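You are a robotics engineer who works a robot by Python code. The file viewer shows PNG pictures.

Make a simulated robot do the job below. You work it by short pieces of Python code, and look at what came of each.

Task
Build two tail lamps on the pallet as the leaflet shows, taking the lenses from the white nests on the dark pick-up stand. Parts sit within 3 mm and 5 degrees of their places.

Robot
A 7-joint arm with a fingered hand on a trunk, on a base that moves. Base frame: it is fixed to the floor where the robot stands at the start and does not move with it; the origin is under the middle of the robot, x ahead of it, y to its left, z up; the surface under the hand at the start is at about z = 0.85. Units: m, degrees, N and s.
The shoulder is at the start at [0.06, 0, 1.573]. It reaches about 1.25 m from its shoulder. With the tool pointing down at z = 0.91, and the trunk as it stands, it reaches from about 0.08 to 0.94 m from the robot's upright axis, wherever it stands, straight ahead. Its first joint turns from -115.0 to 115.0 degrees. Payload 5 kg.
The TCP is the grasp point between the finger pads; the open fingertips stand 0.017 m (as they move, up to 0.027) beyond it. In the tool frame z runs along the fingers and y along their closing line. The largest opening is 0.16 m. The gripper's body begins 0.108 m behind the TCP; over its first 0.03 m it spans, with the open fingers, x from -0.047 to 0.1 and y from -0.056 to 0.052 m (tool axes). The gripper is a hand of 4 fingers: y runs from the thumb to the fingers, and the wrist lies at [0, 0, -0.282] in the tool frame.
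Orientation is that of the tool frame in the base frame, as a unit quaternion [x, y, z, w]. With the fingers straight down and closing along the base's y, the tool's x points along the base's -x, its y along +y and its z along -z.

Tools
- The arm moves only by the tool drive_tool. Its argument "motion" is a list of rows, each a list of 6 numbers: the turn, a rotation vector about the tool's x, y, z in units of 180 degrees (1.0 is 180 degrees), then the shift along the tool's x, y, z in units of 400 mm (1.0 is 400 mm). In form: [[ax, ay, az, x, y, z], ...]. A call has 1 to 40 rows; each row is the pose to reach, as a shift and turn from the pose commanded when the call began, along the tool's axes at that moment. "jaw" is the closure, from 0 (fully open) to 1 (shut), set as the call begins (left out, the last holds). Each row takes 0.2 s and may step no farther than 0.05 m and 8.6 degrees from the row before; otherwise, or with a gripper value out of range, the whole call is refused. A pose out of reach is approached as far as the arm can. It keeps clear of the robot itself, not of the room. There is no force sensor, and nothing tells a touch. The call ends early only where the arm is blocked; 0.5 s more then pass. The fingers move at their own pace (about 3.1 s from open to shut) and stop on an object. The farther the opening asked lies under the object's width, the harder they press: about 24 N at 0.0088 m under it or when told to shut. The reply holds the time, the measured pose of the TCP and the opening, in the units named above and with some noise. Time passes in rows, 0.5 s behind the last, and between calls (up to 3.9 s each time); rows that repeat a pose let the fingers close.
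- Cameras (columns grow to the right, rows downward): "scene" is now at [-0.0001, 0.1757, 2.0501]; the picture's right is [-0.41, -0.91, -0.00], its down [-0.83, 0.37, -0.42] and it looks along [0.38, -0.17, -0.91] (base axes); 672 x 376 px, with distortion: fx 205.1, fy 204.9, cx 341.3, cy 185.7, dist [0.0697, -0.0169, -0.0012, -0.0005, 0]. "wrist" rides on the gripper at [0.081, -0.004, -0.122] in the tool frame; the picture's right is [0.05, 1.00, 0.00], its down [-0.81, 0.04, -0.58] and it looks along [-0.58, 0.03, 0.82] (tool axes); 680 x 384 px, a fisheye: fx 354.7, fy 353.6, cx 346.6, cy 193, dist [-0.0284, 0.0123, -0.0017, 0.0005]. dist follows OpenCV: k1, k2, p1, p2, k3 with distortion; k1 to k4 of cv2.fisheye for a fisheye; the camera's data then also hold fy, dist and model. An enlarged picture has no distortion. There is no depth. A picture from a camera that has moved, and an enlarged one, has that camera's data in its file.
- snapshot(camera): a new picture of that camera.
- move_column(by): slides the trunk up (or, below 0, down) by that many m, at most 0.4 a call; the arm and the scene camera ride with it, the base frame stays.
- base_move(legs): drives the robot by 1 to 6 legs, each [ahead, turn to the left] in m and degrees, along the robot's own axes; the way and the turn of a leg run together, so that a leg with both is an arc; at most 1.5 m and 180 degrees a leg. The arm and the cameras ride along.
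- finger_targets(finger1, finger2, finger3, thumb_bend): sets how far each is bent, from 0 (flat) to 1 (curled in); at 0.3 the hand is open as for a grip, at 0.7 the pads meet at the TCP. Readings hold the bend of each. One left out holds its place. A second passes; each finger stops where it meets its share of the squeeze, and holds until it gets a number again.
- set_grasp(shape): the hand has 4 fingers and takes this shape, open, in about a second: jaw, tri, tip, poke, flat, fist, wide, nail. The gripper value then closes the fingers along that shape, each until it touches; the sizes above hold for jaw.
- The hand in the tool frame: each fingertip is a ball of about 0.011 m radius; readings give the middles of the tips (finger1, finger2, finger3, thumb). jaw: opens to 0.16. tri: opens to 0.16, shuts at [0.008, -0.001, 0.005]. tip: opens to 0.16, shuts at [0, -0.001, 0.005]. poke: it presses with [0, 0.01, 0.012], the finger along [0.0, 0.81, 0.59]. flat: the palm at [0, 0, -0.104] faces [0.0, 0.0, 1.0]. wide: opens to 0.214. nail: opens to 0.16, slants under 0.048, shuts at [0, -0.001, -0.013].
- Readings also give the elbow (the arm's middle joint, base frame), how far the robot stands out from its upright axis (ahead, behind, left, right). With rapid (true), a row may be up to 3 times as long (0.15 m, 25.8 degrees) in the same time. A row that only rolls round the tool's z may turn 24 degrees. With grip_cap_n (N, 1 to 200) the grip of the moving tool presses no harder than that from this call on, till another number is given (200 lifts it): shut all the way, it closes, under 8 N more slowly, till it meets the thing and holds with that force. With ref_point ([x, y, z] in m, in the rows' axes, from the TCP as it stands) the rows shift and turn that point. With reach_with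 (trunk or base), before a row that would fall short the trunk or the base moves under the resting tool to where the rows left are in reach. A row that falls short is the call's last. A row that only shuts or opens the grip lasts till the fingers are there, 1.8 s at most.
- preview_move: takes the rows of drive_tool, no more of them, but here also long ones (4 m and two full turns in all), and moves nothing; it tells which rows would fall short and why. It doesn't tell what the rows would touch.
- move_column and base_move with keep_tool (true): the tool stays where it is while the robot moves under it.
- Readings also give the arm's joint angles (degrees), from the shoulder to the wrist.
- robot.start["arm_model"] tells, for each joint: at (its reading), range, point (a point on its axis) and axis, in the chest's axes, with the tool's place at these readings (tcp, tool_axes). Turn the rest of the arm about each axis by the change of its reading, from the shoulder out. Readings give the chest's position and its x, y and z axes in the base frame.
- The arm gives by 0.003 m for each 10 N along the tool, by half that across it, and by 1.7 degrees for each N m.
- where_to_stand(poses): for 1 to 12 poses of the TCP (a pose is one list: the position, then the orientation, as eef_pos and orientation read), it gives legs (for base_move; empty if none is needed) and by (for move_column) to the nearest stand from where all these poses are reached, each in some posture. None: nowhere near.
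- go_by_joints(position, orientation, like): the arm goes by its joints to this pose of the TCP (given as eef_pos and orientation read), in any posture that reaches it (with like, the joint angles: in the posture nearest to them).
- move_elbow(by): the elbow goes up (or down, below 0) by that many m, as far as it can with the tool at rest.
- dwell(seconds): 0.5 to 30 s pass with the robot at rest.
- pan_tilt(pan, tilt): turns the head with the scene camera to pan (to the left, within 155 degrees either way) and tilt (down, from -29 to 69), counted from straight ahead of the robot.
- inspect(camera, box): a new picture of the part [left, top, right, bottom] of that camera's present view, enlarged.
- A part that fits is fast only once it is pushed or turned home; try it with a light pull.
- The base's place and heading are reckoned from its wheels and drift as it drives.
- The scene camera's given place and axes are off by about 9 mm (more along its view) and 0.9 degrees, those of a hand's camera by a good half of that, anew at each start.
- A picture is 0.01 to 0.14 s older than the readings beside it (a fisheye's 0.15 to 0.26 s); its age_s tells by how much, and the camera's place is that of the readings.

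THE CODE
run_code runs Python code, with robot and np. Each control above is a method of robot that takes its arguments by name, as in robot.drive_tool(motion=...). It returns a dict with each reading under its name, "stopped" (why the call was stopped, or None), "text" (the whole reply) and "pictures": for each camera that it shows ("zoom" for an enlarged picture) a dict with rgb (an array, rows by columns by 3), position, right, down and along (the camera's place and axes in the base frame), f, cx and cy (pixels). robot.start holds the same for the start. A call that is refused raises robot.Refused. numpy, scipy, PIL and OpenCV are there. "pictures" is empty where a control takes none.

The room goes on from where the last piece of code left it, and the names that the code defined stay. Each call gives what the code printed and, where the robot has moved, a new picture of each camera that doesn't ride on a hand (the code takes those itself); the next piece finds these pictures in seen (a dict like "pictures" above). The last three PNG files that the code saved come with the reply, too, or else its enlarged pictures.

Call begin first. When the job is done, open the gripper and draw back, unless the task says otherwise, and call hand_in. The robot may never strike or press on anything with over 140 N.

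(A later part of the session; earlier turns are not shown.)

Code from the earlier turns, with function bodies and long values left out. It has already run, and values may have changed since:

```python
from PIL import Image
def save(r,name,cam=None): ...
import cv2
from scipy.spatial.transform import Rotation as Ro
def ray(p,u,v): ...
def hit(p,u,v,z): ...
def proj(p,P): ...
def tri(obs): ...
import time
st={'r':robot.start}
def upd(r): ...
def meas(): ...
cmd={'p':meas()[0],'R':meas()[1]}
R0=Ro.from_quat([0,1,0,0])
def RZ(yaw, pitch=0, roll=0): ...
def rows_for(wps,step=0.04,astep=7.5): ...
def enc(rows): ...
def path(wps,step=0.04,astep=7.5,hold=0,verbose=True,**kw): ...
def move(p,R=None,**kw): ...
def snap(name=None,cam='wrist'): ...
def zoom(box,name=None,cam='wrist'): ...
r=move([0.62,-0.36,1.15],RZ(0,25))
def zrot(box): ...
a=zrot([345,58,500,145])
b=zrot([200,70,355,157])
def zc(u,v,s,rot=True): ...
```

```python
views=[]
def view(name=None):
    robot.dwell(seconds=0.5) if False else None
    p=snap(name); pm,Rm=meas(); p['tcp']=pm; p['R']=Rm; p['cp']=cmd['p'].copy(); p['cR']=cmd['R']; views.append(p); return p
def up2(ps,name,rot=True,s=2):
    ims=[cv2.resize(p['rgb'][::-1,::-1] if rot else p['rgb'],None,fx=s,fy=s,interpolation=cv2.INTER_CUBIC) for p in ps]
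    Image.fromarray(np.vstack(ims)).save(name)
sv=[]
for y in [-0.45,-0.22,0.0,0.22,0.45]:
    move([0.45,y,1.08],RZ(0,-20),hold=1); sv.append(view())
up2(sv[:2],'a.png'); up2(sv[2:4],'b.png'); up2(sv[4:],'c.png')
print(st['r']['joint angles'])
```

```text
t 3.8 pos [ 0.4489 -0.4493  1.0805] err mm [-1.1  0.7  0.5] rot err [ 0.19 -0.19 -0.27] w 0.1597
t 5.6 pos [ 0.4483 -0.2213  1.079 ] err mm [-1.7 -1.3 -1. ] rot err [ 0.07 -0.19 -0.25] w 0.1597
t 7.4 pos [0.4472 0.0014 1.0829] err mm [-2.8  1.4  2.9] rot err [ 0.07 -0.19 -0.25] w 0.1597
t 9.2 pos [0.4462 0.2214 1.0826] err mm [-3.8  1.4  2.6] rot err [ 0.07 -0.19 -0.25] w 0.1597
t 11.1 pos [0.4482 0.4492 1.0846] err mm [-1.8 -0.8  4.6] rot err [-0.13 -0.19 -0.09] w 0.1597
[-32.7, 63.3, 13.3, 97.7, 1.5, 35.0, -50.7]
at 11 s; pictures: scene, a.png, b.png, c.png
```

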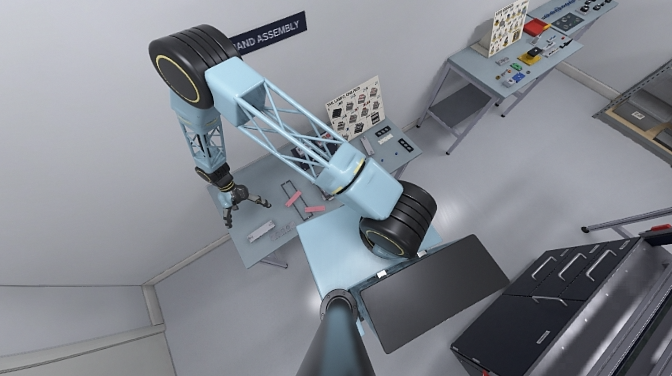

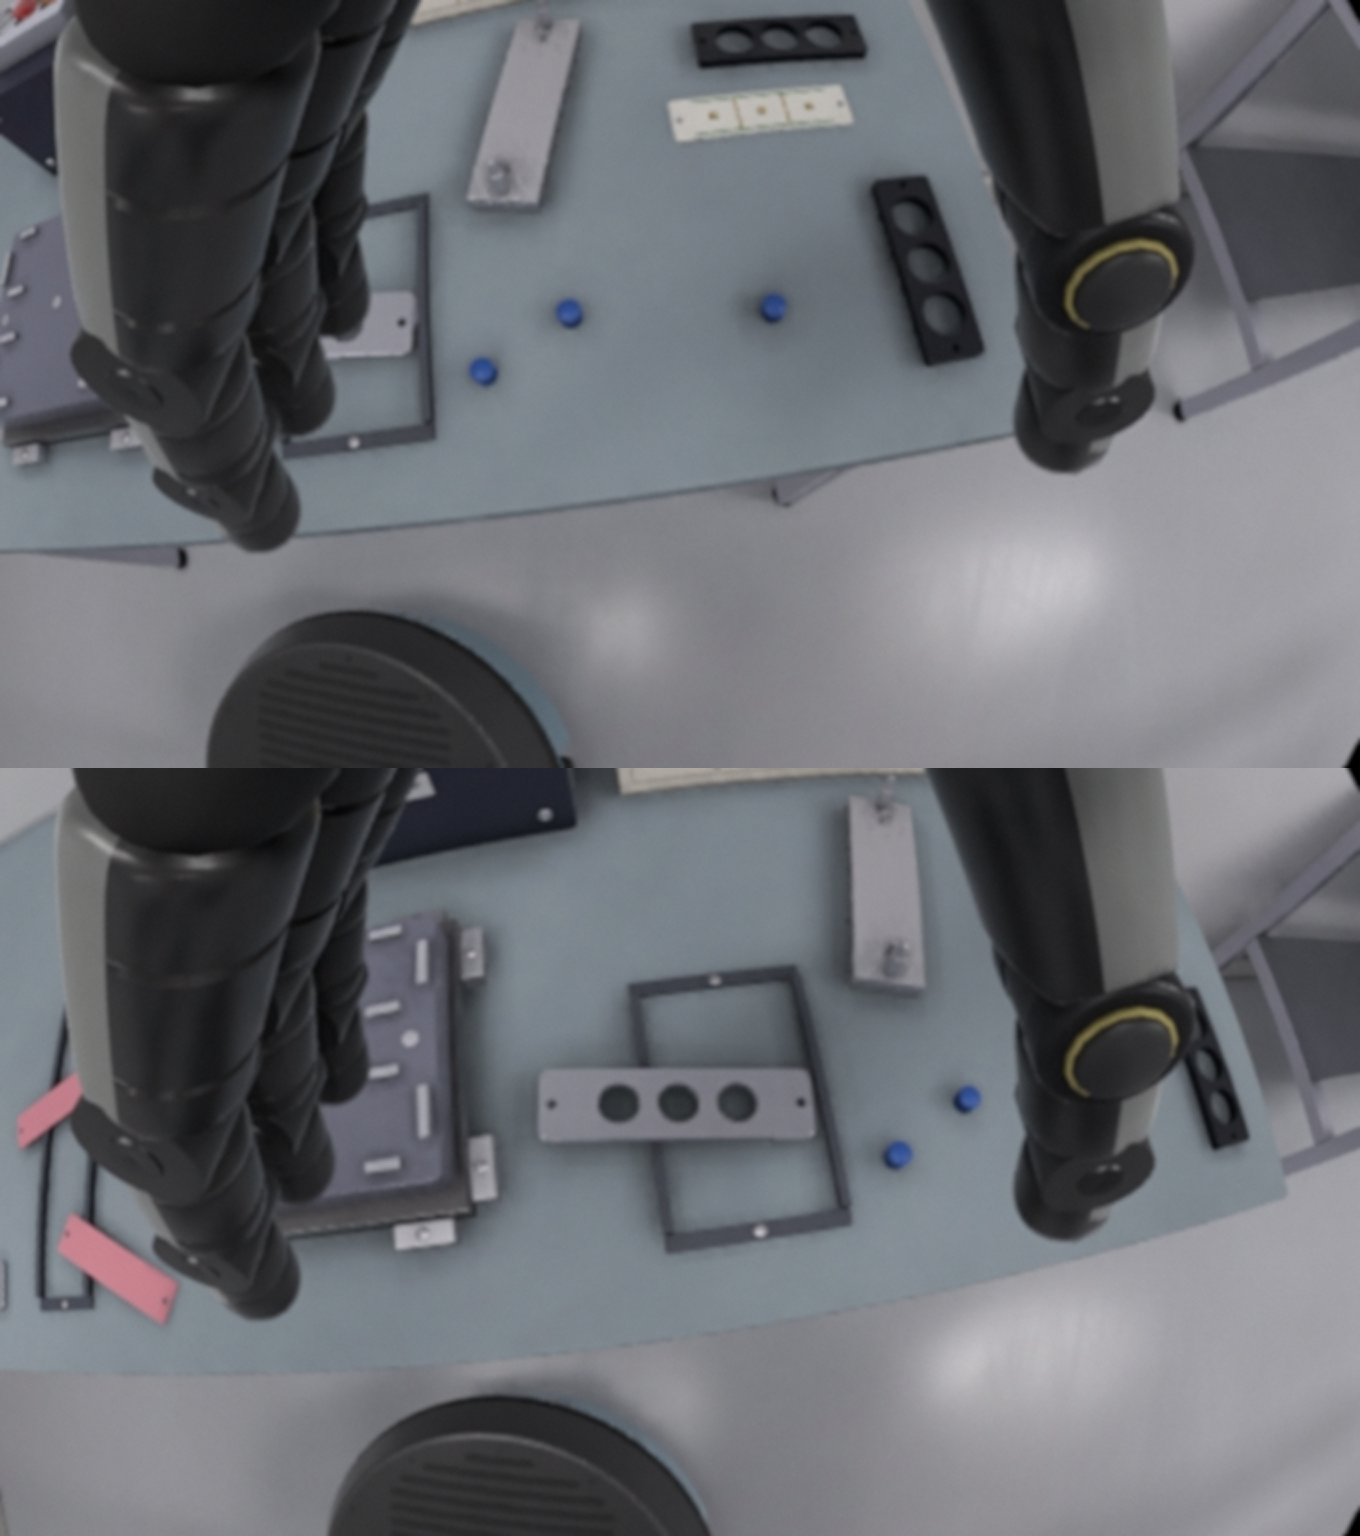

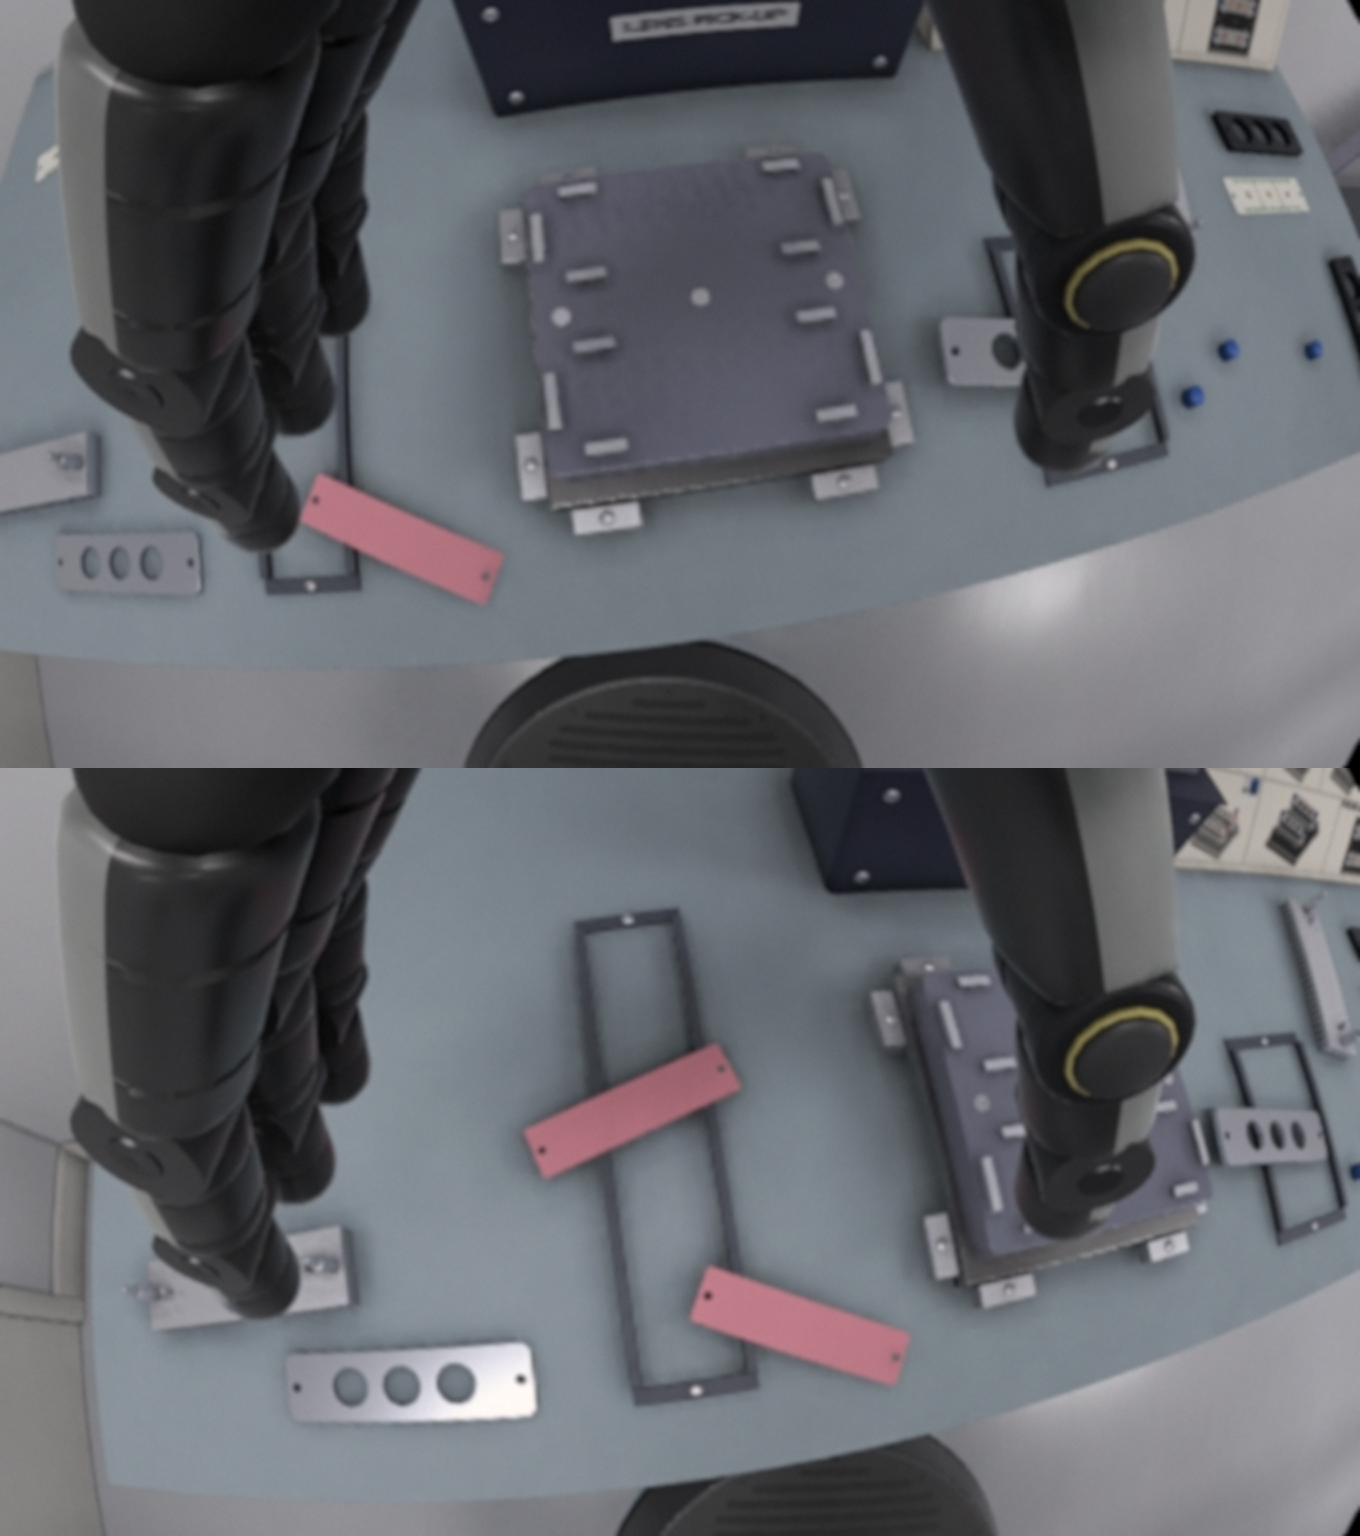

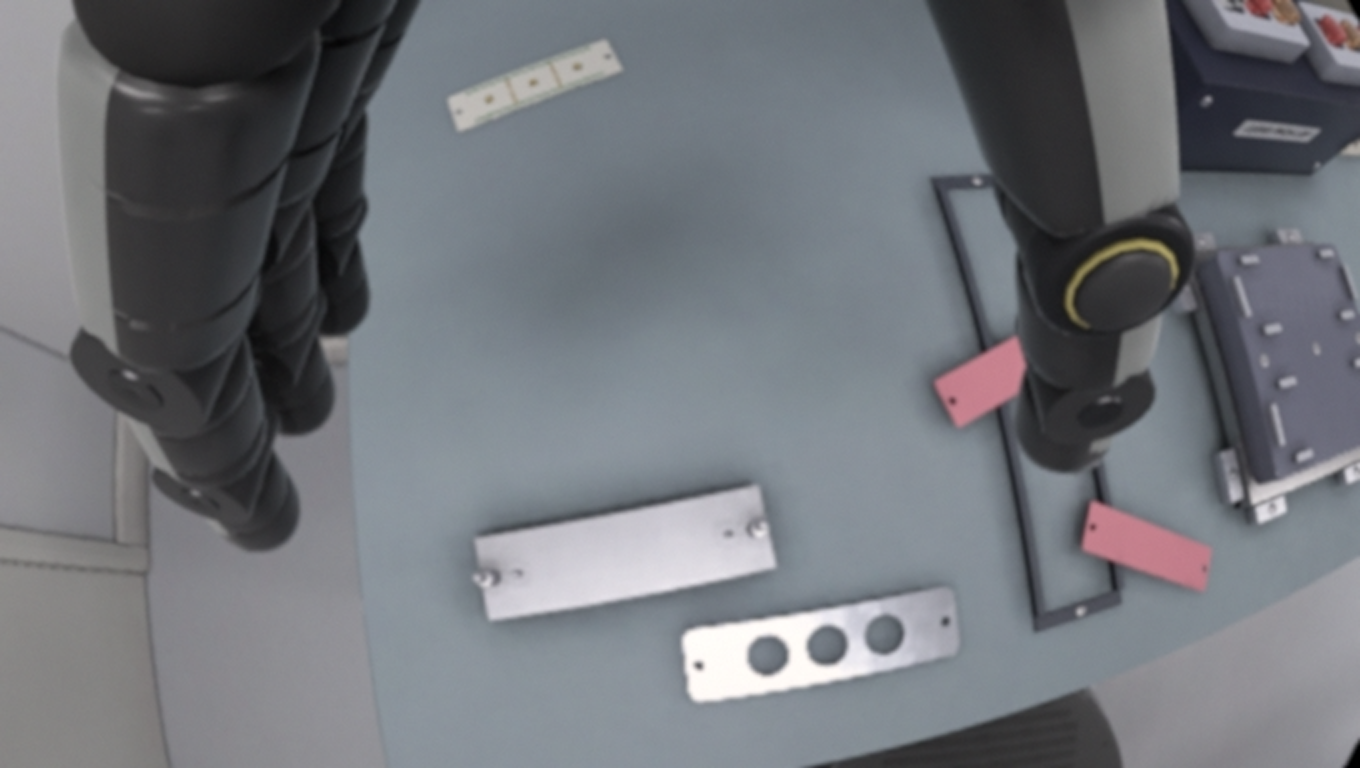

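```python
for i in range(6):
    r=upd(robot.dwell(seconds=0.5)); p=snap()
    print(r['time_s'],r['eef_pos'],r['orientation'],r['joint angles'],r['chest position'],r['robot x, y, heading'],p['position'],p['along'])
a=zoom([285,110,350,175],cam='scene'); b=zoom([350,110,420,180],cam='scene'); c=zoom([205,150,300,230],cam='scene')
Image.fromarray(np.vstack([a['rgb'],b['rgb'],c['rgb']])).save('a.png')
```

```text
11.6 [0.4485, 0.4503, 1.0834] [0.001, 0.985, 0.0, -0.172] [-32.7, 63.3, 13.4, 97.7, 1.5, 34.9, -50.7] [0.0005, 0.0001, 1.5739] [-0.0027, -0.0014, -0.2] [0.4122 0.4458 1.2264] [ 0.2653  0.0296 -0.9637]
12.1 [0.4485, 0.4502, 1.0834] [0.001, 0.985, 0.0, -0.172] [-32.7, 63.3, 13.4, 97.7, 1.5, 34.9, -50.7] [0.0005, 0.0, 1.5739] [-0.0027, -0.0014, -0.2] [0.4122 0.4458 1.2265] [ 0.2654  0.0297 -0.9637]
12.6 [0.4485, 0.4502, 1.0835] [0.001, 0.985, 0.0, -0.172] [-32.7, 63.3, 13.4, 97.7, 1.5, 34.9, -50.7] [0.0005, 0.0, 1.5739] [-0.0027, -0.0014, -0.2] [0.4122 0.4457 1.2265] [ 0.2654  0.0297 -0.9637]
13.1 [0.4485, 0.4502, 1.0835] [0.001, 0.985, 0.0, -0.172] [-32.7, 63.3, 13.4, 97.7, 1.5, 34.9, -50.7] [0.0005, -0.0001, 1.5739] [-0.0027, -0.0014, -0.2] [0.4122 0.4457 1.2265] [ 0.2654  0.0297 -0.9637]
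13.6 [0.4485, 0.4502, 1.0835] [0.001, 0.985, 0.0, -0.172] [-32.7, 63.3, 13.4, 97.7, 1.5, 34.9, -50.7] [0.0005, 0.0, 1.5739] [-0.0027, -0.0014, -0.2] [0.4122 0.4457 1.2265] [ 0.2654  0.0297 -0.9637]
14.1 [0.4485, 0.4502, 1.0835] [0.001, 0.985, 0.0, -0.172] [-32.7, 63.3, 13.4, 97.7, 1.5, 34.9, -50.7] [0.0005, 0.0, 1.5739] [-0.0027, -0.0014, -0.2] [0.4122 0.4457 1.2265] [ 0.2654  0.0297 -0.9637]
at 14 s; pictures: scene, a.png
```

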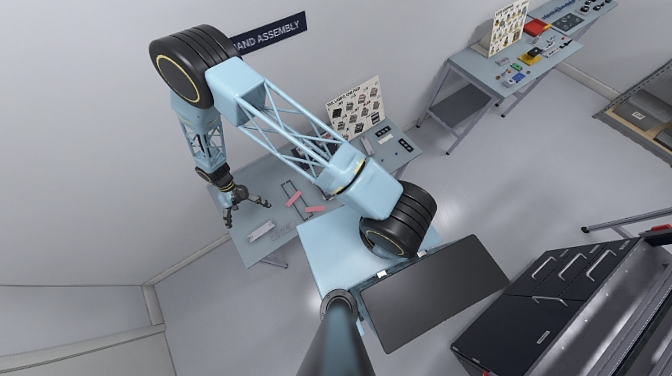

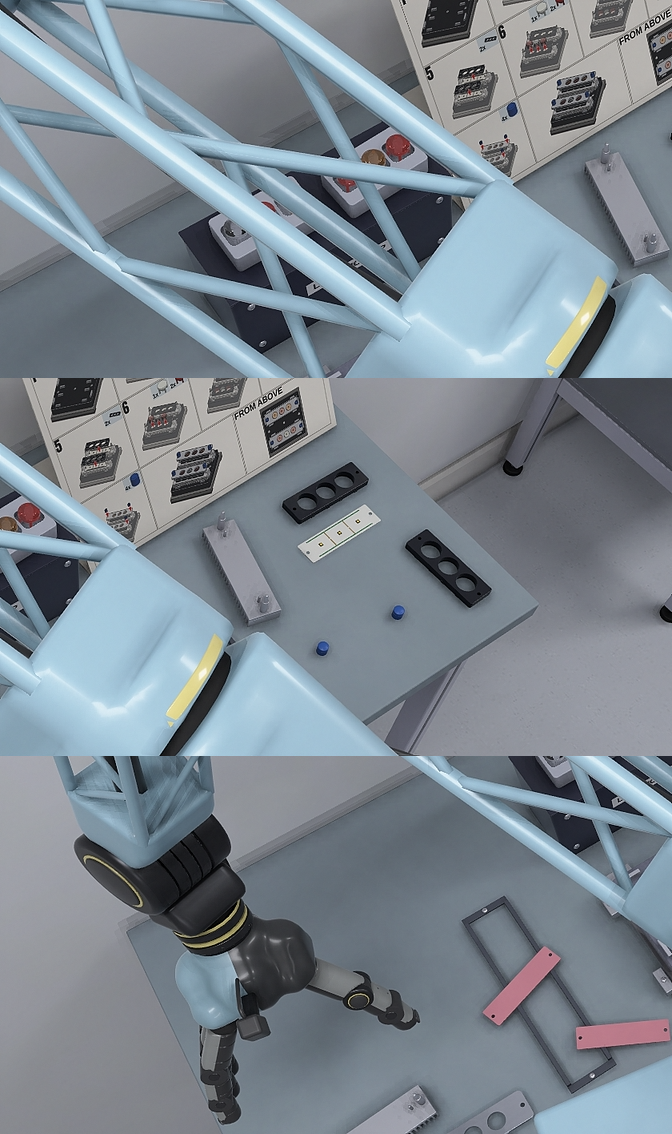

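```python
def settle(s=0.8): return upd(robot.dwell(seconds=s))
move([0.45,0.45,1.2],RZ(0,-20))
sv2=[]
for x,y in [(0.72,0.35),(0.72,0.05)]:
    move([x,y,1.2],RZ(0,-20)); settle(); sv2.append(view())
print(st['r']['joint angles'])
up2(sv2,'a.png')
```

```text
t 15.9 pos [0.4474 0.4488 1.2048] err mm [-2.6 -1.2  4.8] rot err [-0.02 -0.3  -0.11] w 0.1597
t 18.7 pos [0.7175 0.35   1.204 ] err mm [-2.5  0.   4. ] rot err [-0.02 -0.19 -0.11] w 0.1597
t 21.7 pos [0.7196 0.0525 1.2019] err mm [-0.4  2.5  1.9] rot err [ 0.07 -0.19 -0.25] w 0.1597
[1.5, 57.6, 8.2, 85.4, -6.4, 57.4, -81.3]
at 23 s; pictures: scene, a.png
```

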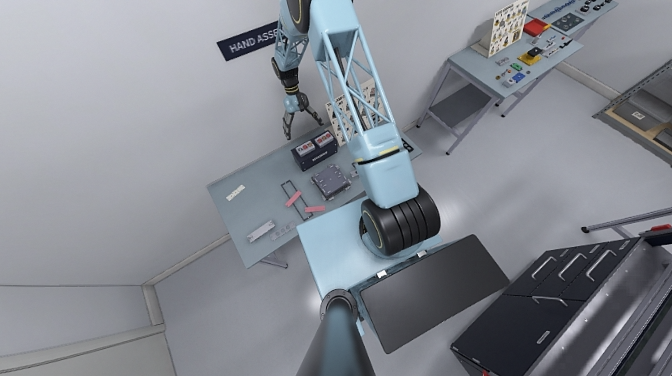

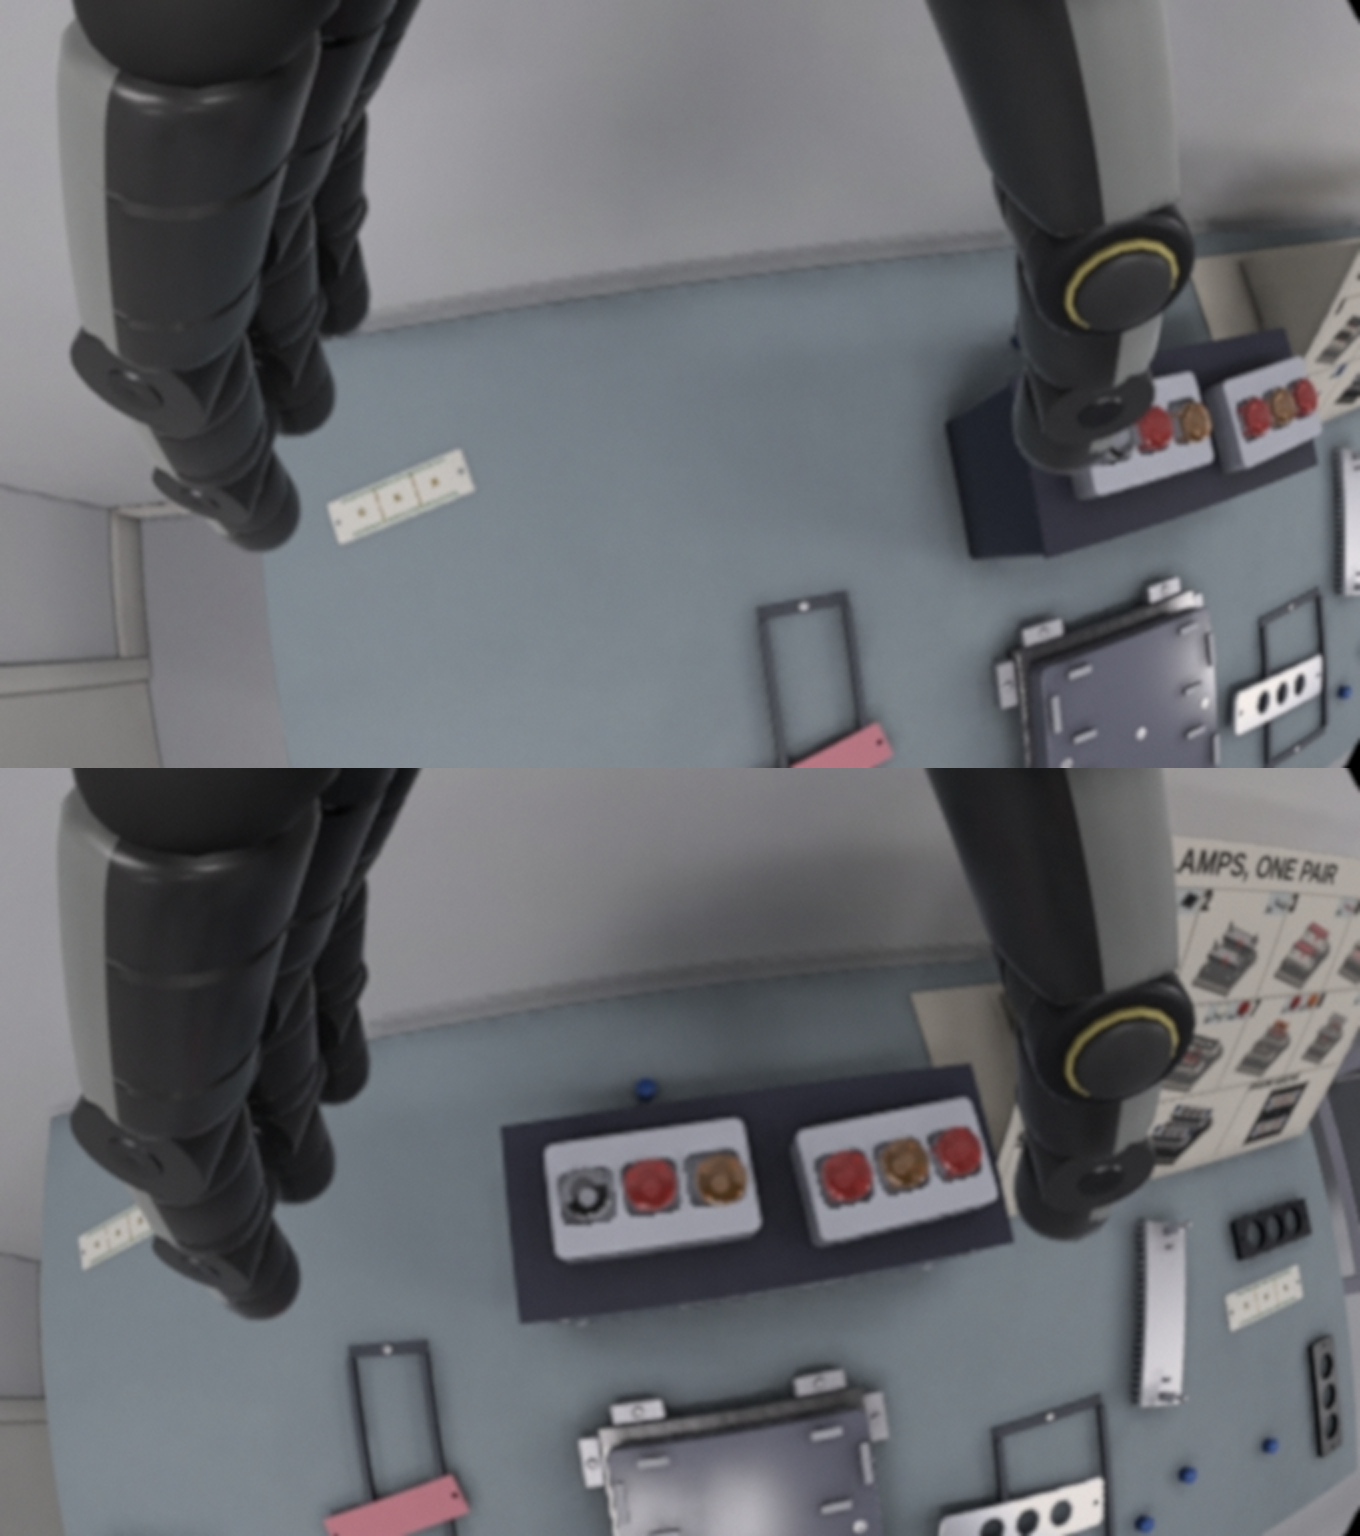

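```python
t0=time.time()
a=zoom([265,150,395,280]); b=zoom([385,140,515,270]); print(time.time()-t0)
print({k:v for k,v in a.items() if k!='rgb'})
Image.fromarray(np.hstack([a['rgb'][::-1,::-1],b['rgb'][::-1,::-1]])).save('a.png')
a=zoom([292,105,422,235]); b=zoom([165,105,295,235])
Image.fromarray(np.hstack([a['rgb'][::-1,::-1],b['rgb'][::-1,::-1]])).save('b.png')
print({k:v for k,v in a.items() if k!='rgb'})
print({k:v for k,v in b.items() if k!='rgb'})
```

```text
2.073208808898926
{'position': array([0.684 , 0.048 , 1.3447]), 'right': array([-0.0459,  0.9988,  0.0177]), 'down': array([0.9631, 0.0395, 0.2661]), 'along': array([ 0.2651,  0.0293, -0.9638]), 'f': 1784.3, 'cx': 428.8, 'cy': 222.3, 'age_s': 0.174}
{'position': array([0.684 , 0.048 , 1.3447]), 'right': array([-0.0459,  0.9988,  0.0177]), 'down': array([0.9631, 0.0395, 0.2661]), 'along': array([ 0.2651,  0.0293, -0.9638]), 'f': 1786.4, 'cx': 284.4, 'cy': 462.8, 'age_s': 0.174}
{'position': array([0.684 , 0.048 , 1.3447]), 'right': array([-0.0459,  0.9988,  0.0177]), 'down': array([0.9631, 0.0395, 0.2661]), 'along': array([ 0.2651,  0.0293, -0.9638]), 'f': 1565.8, 'cx': 910.0, 'cy': 457.7, 'age_s': 0.174}
at 23 s; pictures: a.png, b.png
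```

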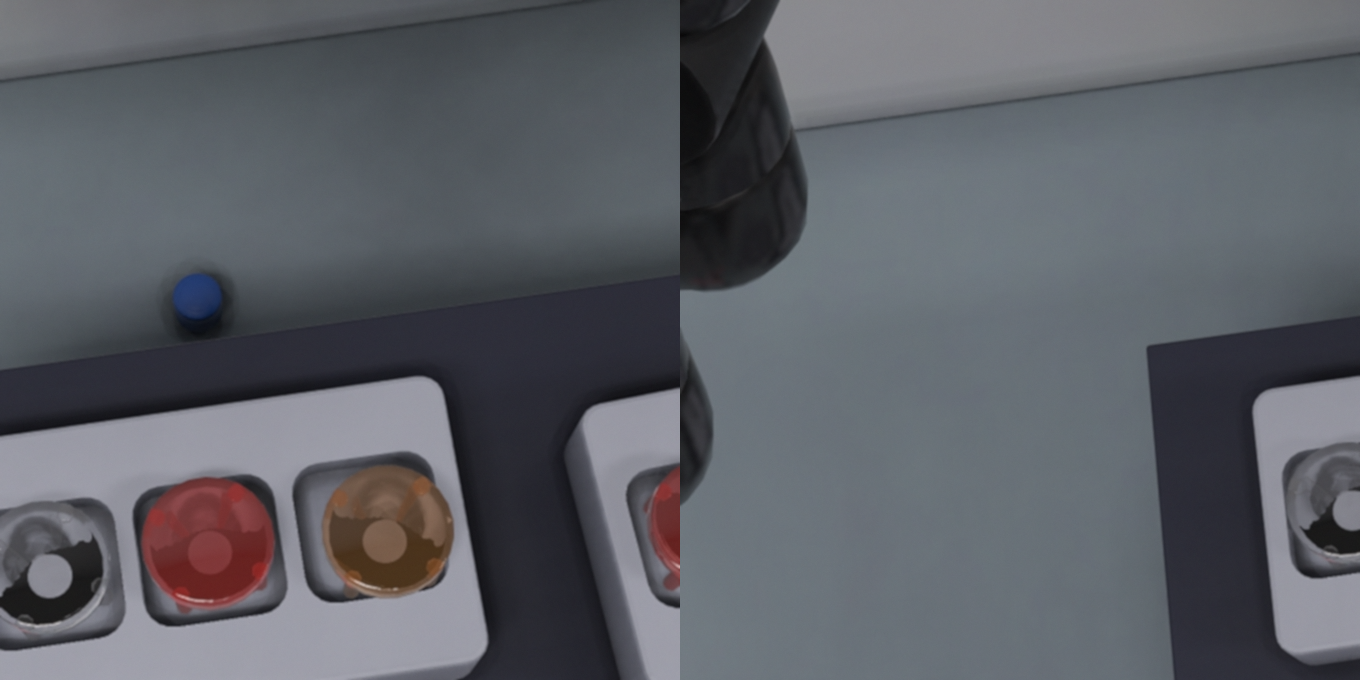

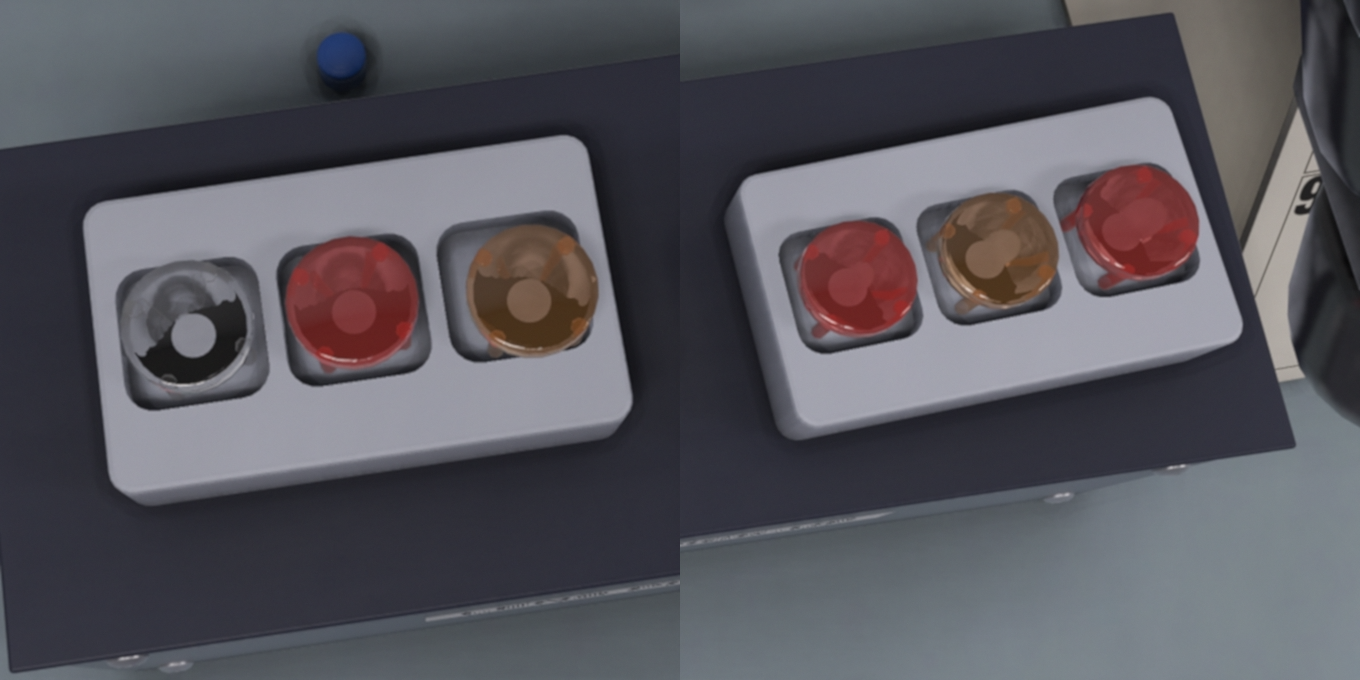

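```python
def tag(p):
    pm,Rm=meas(); p['tcp']=pm; p['R']=Rm; p['cp']=cmd['p'].copy(); p['cR']=cmd['R']; p['q']=st['r']['joint angles']; return p
def zat(P,s,ref=None,name=None):
    ref=ref or snap()
    u,v=proj(ref,P)[0]
    u=np.clip(u,s/2,680-s/2); v=np.clip(v,min(s/2,192),max(384-s/2,192))
    return tag(zoom([u-s/2,max(0,v-s/2),u+s/2,min(384,v+s/2)],name))
move([0.5,0.0,1.2],RZ(0,-20)); move([0.5,0.0,1.06],RZ(0,-25)); settle()
w=view()
a=zat([0.55,0,0.89],300,w)
print({k:v for k,v in a.items() if k in('f','cx','cy','position')})
Image.fromarray(cv2.resize(a['rgb'],None,fx=2,fy=2,interpolation=cv2.INTER_CUBIC)).save('a.png')
# screws in earlier views
def uv2(x,y): return (679.75-x/2,383.75-y/2)
print(tri([(sv[2],*uv2(700,297)),(sv2[0],*uv2(1141,733)),(sv[4],*uv2(1317,349))]))
```

```text
t 24.3 pos [ 0.5003 -0.0011  1.2031] err mm [ 0.3 -1.1  3.1] rot err [ 0.07 -0.19 -0.25] w 0.1597
t 25.7 pos [ 0.4976 -0.0015  1.0613] err mm [-2.4 -1.5  1.3] rot err [ 0.02 -0.04  0.11] w 0.1597
{'position': array([ 0.4758, -0.0054,  1.2058]), 'f': 683.1, 'cx': 357.3, 'cy': 293.0}
(array([ 0.549 , -0.0097,  0.89  ]), [0.0006687831641565415, 0.0012399791528214011, 0.0015627714284897447])
at 27 s; pictures: scene, a.png
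```

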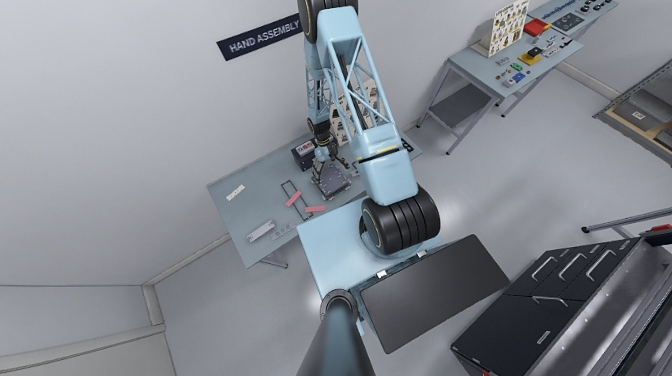

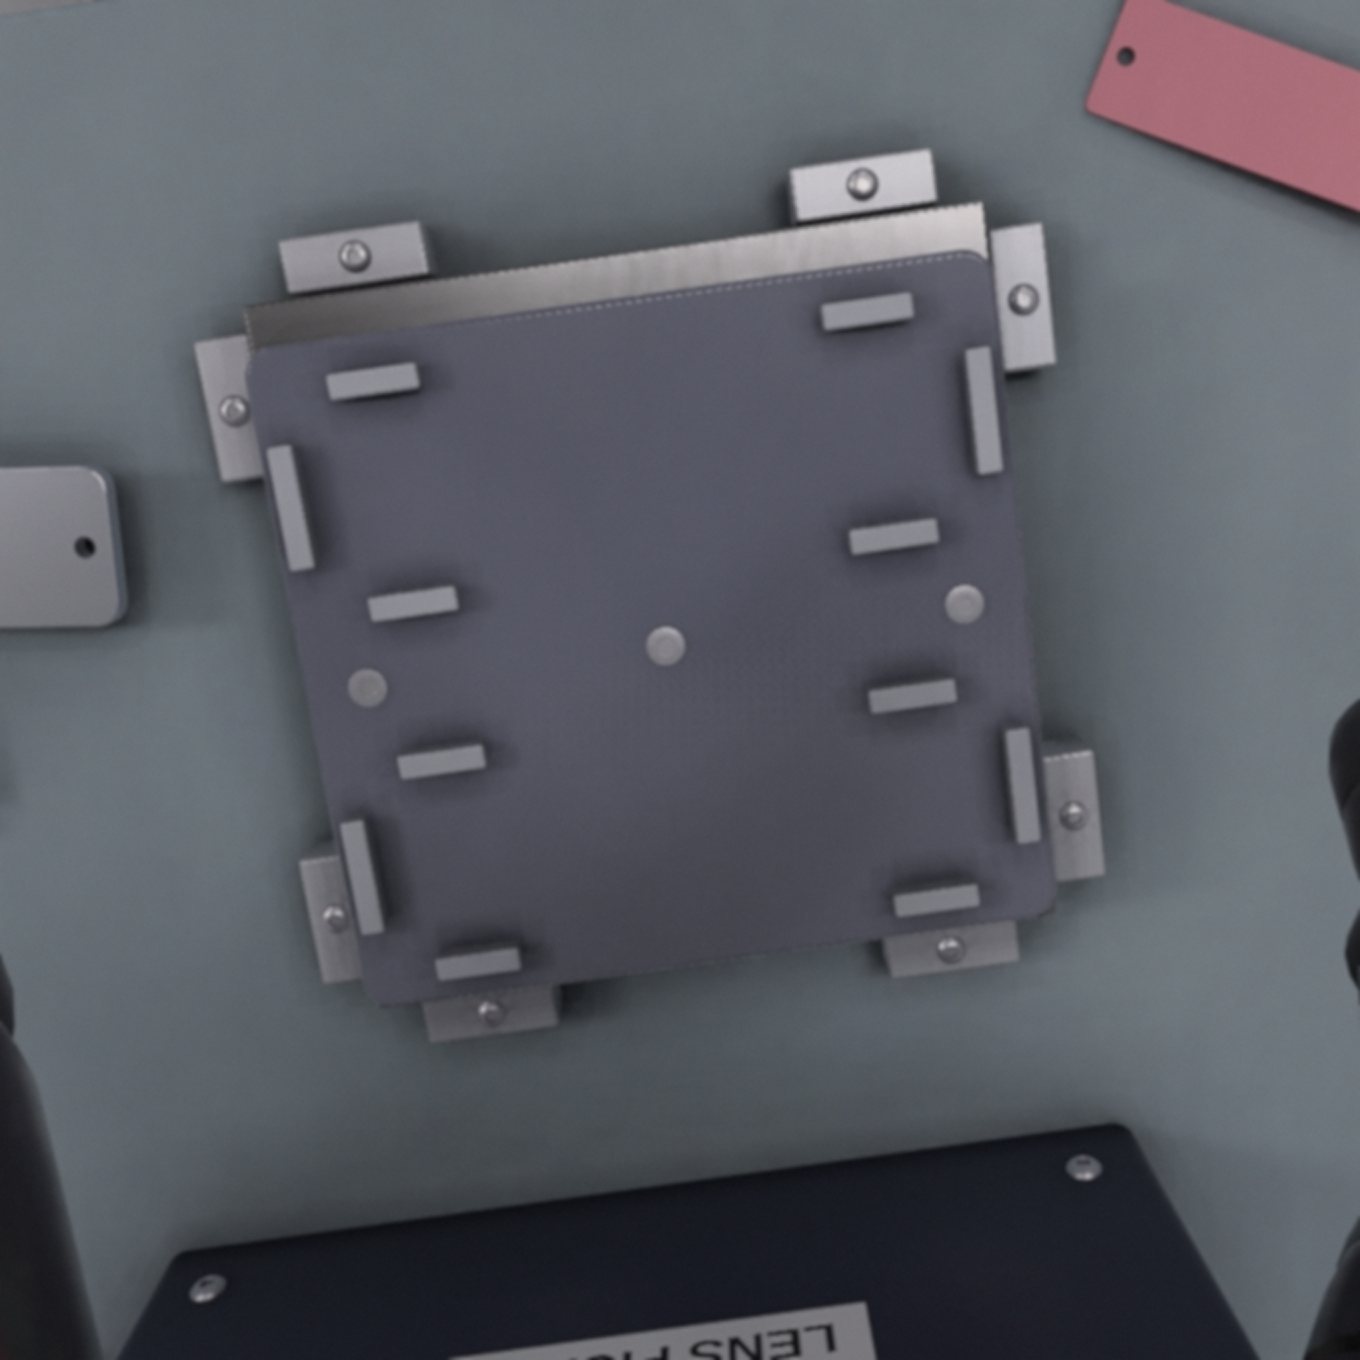

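```python
def jaw(j,n=1,**kw):
    r=upd(robot.drive_tool(motion=[[0,0,0,0,0,0]]*n,jaw=float(j),**kw)); return r
def fing(r=None):
    r=r or st['r']; print(r['time_s'],r['shape'],'w',r['width'],'bend',r['bend'],'tips',(np.array(r['fingertips'])*1000).round(1).tolist())
move([0.5,0.0,1.12],RZ(0,0)); settle(); print(meas()[0]-cmd['p'])
r=upd(robot.set_grasp(shape='nail')); print(r['text']); fing()
ims=[]
for j in [0.3,0.5,0.6,0.7,0.75,0.8,0.85,0.9,0.95,1.0]:
    r=jaw(j); settle(0.5); print(j,end=' '); fing()
    if j in (0.5,0.7,0.8,0.9): ims.append(snap()['rgb'])
Image.fromarray(np.vstack([np.hstack(ims[:2]),np.hstack(ims[2:])])).save('a.png')
```

```text
t 27.8 pos [0.4972 0.0022 1.1231] err mm [-2.8  2.2  3.1] rot err [0.23 0.   0.11] w 0.1597
[-0.0025  0.002   0.0034]
time_s: 29.5
eef_pos: [0.4976, 0.002, 1.1233]
orientation: [-0.001, 1.0, 0.002, 0.0]
width: 0.1597
shape: nail
bend: [0.03, 0.3, 0.03, 0.27]
fingertips: [[0.0308, 0.1234, -0.0133], [0.0003, 0.09, 0.0055], [-0.0305, 0.1231, -0.0128], [-0.0001, -0.0928, 0.0036]]
joint angles: [-0.1, 49.1, -0.1, 132.3, -10.5, -1.4, -79.6]
elbow: [0.4645, 0.0006, 1.8659]
trunk travel left (down, up): [-0.928, 0.062]
robot x, y, heading: [-0.0027, -0.0014, -0.2]
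stands out: [0.564, 0.31, 0.35, 0.35]
chest position: [0.0006, 0.0008, 1.5725]
chest axes: [[1.0, 0.0, -0.0001], [0.0, 1.0, -0.0001], [0.0001, 0.0001, 1.0]]
head pan, tilt: [-24.3, 65.3]
29.5 nail w 0.1597 bend [0.03, 0.3, 0.03, 0.27] tips [[30.8, 123.4, -13.3], [0.3, 90.0, 5.5], [-30.5, 123.1, -12.8], [-0.1, -92.8, 3.6]]
0.3 31.8 nail w 0.1116 bend [0.02, 0.42, 0.02, 0.42] tips [[30.0, 123.4, -15.4], [-0.2, 66.0, 4.8], [-29.6, 124.3, -15.1], [0.0, -69.4, 4.2]]
0.5 33.8 nail w 0.0803 bend [0.01, 0.5, 0.01, 0.5] tips [[29.8, 124.6, -14.4], [0.1, 50.1, 5.7], [-29.7, 125.0, -15.6], [0.5, -52.9, 3.4]]
0.6 35.8 nail w 0.0632 bend [0.02, 0.55, 0.02, 0.45] tips [[30.1, 123.6, -15.1], [0.0, 41.5, -0.5], [-30.5, 124.2, -15.2], [-0.1, -45.5, -2.4]]
0.7 37.6 nail w 0.0491 bend [0.02, 0.62, 0.02, 0.45] tips [[29.9, 124.7, -15.8], [-0.5, 35.6, -11.4], [-30.2, 124.8, -15.0], [0.3, -36.6, -14.2]]
0.75 39.3 nail w 0.0391 bend [0.02, 0.64, 0.02, 0.5] tips [[29.9, 123.1, -13.2], [0.0, 31.5, -11.9], [-29.5, 122.4, -12.6], [0.1, -33.3, -13.6]]
0.8 41.1 nail w 0.031 bend [0.02, 0.67, 0.02, 0.52] tips [[30.5, 123.8, -14.8], [0.2, 26.9, -11.2], [-29.4, 124.0, -14.9], [-0.7, -30.2, -13.9]]
0.85 42.7 nail w 0.0239 bend [0.02, 0.7, 0.03, 0.54] tips [[30.6, 125.3, -16.2], [0.6, 22.0, -12.1], [-29.5, 122.7, -11.9], [-0.4, -24.7, -14.2]]
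0.9 44.3 nail w 0.0155 bend [0.03, 0.71, 0.02, 0.57] tips [[30.3, 120.6, -12.0], [0.1, 18.2, -11.4], [-29.5, 123.9, -14.4], [0.3, -20.6, -13.9]]
0.95 46.0 nail w 0.0076 bend [0.06, 0.73, 0.02, 0.59] tips [[29.5, 117.8, -8.9], [-0.4, 13.9, -12.1], [-30.3, 124.6, -14.8], [-0.5, -16.1, -14.7]]
1.0 47.4 nail w 0.0001 bend [0.13, 0.76, 0.13, 0.86] tips [[30.2, 112.7, -4.1], [-0.3, 5.4, -11.6], [-30.5, 111.2, -4.0], [0.7, -11.0, -14.6]]
at 47 s; pictures: scene, a.png
```

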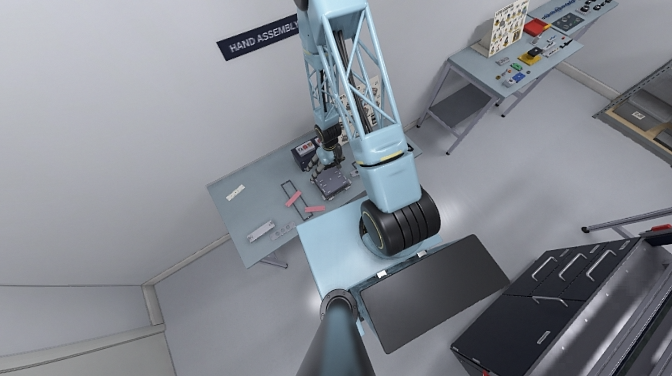

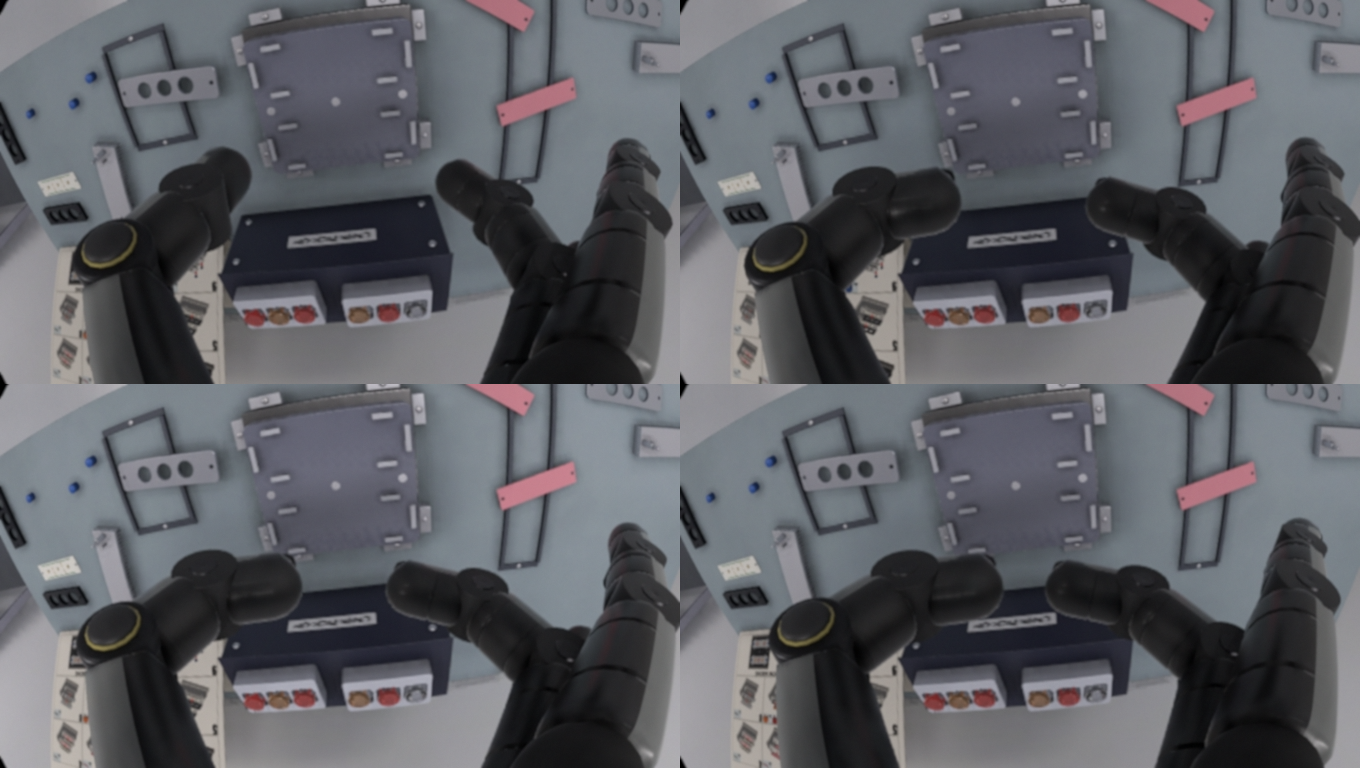

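```python
r=jaw(0.8); settle(0.5); fing()
a=zoom([260,140,450,260])
Image.fromarray(cv2.resize(a['rgb'],None,fx=2,fy=2,interpolation=cv2.INTER_CUBIC)).save('a.png')
s=snap(cam='scene'); u,v=proj(s,meas()[0]+[0,0.03,0.03])[0]; print(u,v)
b=zoom([u-35,v-25,u+35,v+25],cam='scene')
Image.fromarray(cv2.resize(b['rgb'],None,fx=2,fy=2,interpolation=cv2.INTER_CUBIC)).save('b.png')
```

```text
49.1 nail w 0.0321 bend [0.02, 0.67, 0.01, 0.52] tips [[29.6, 124.8, -14.7], [0.4, 26.2, -12.2], [-30.0, 124.3, -13.9], [1.0, -28.9, -13.8]]
326.5987390525782 167.4845550957294
at 49 s; pictures: scene, a.png, b.png
```

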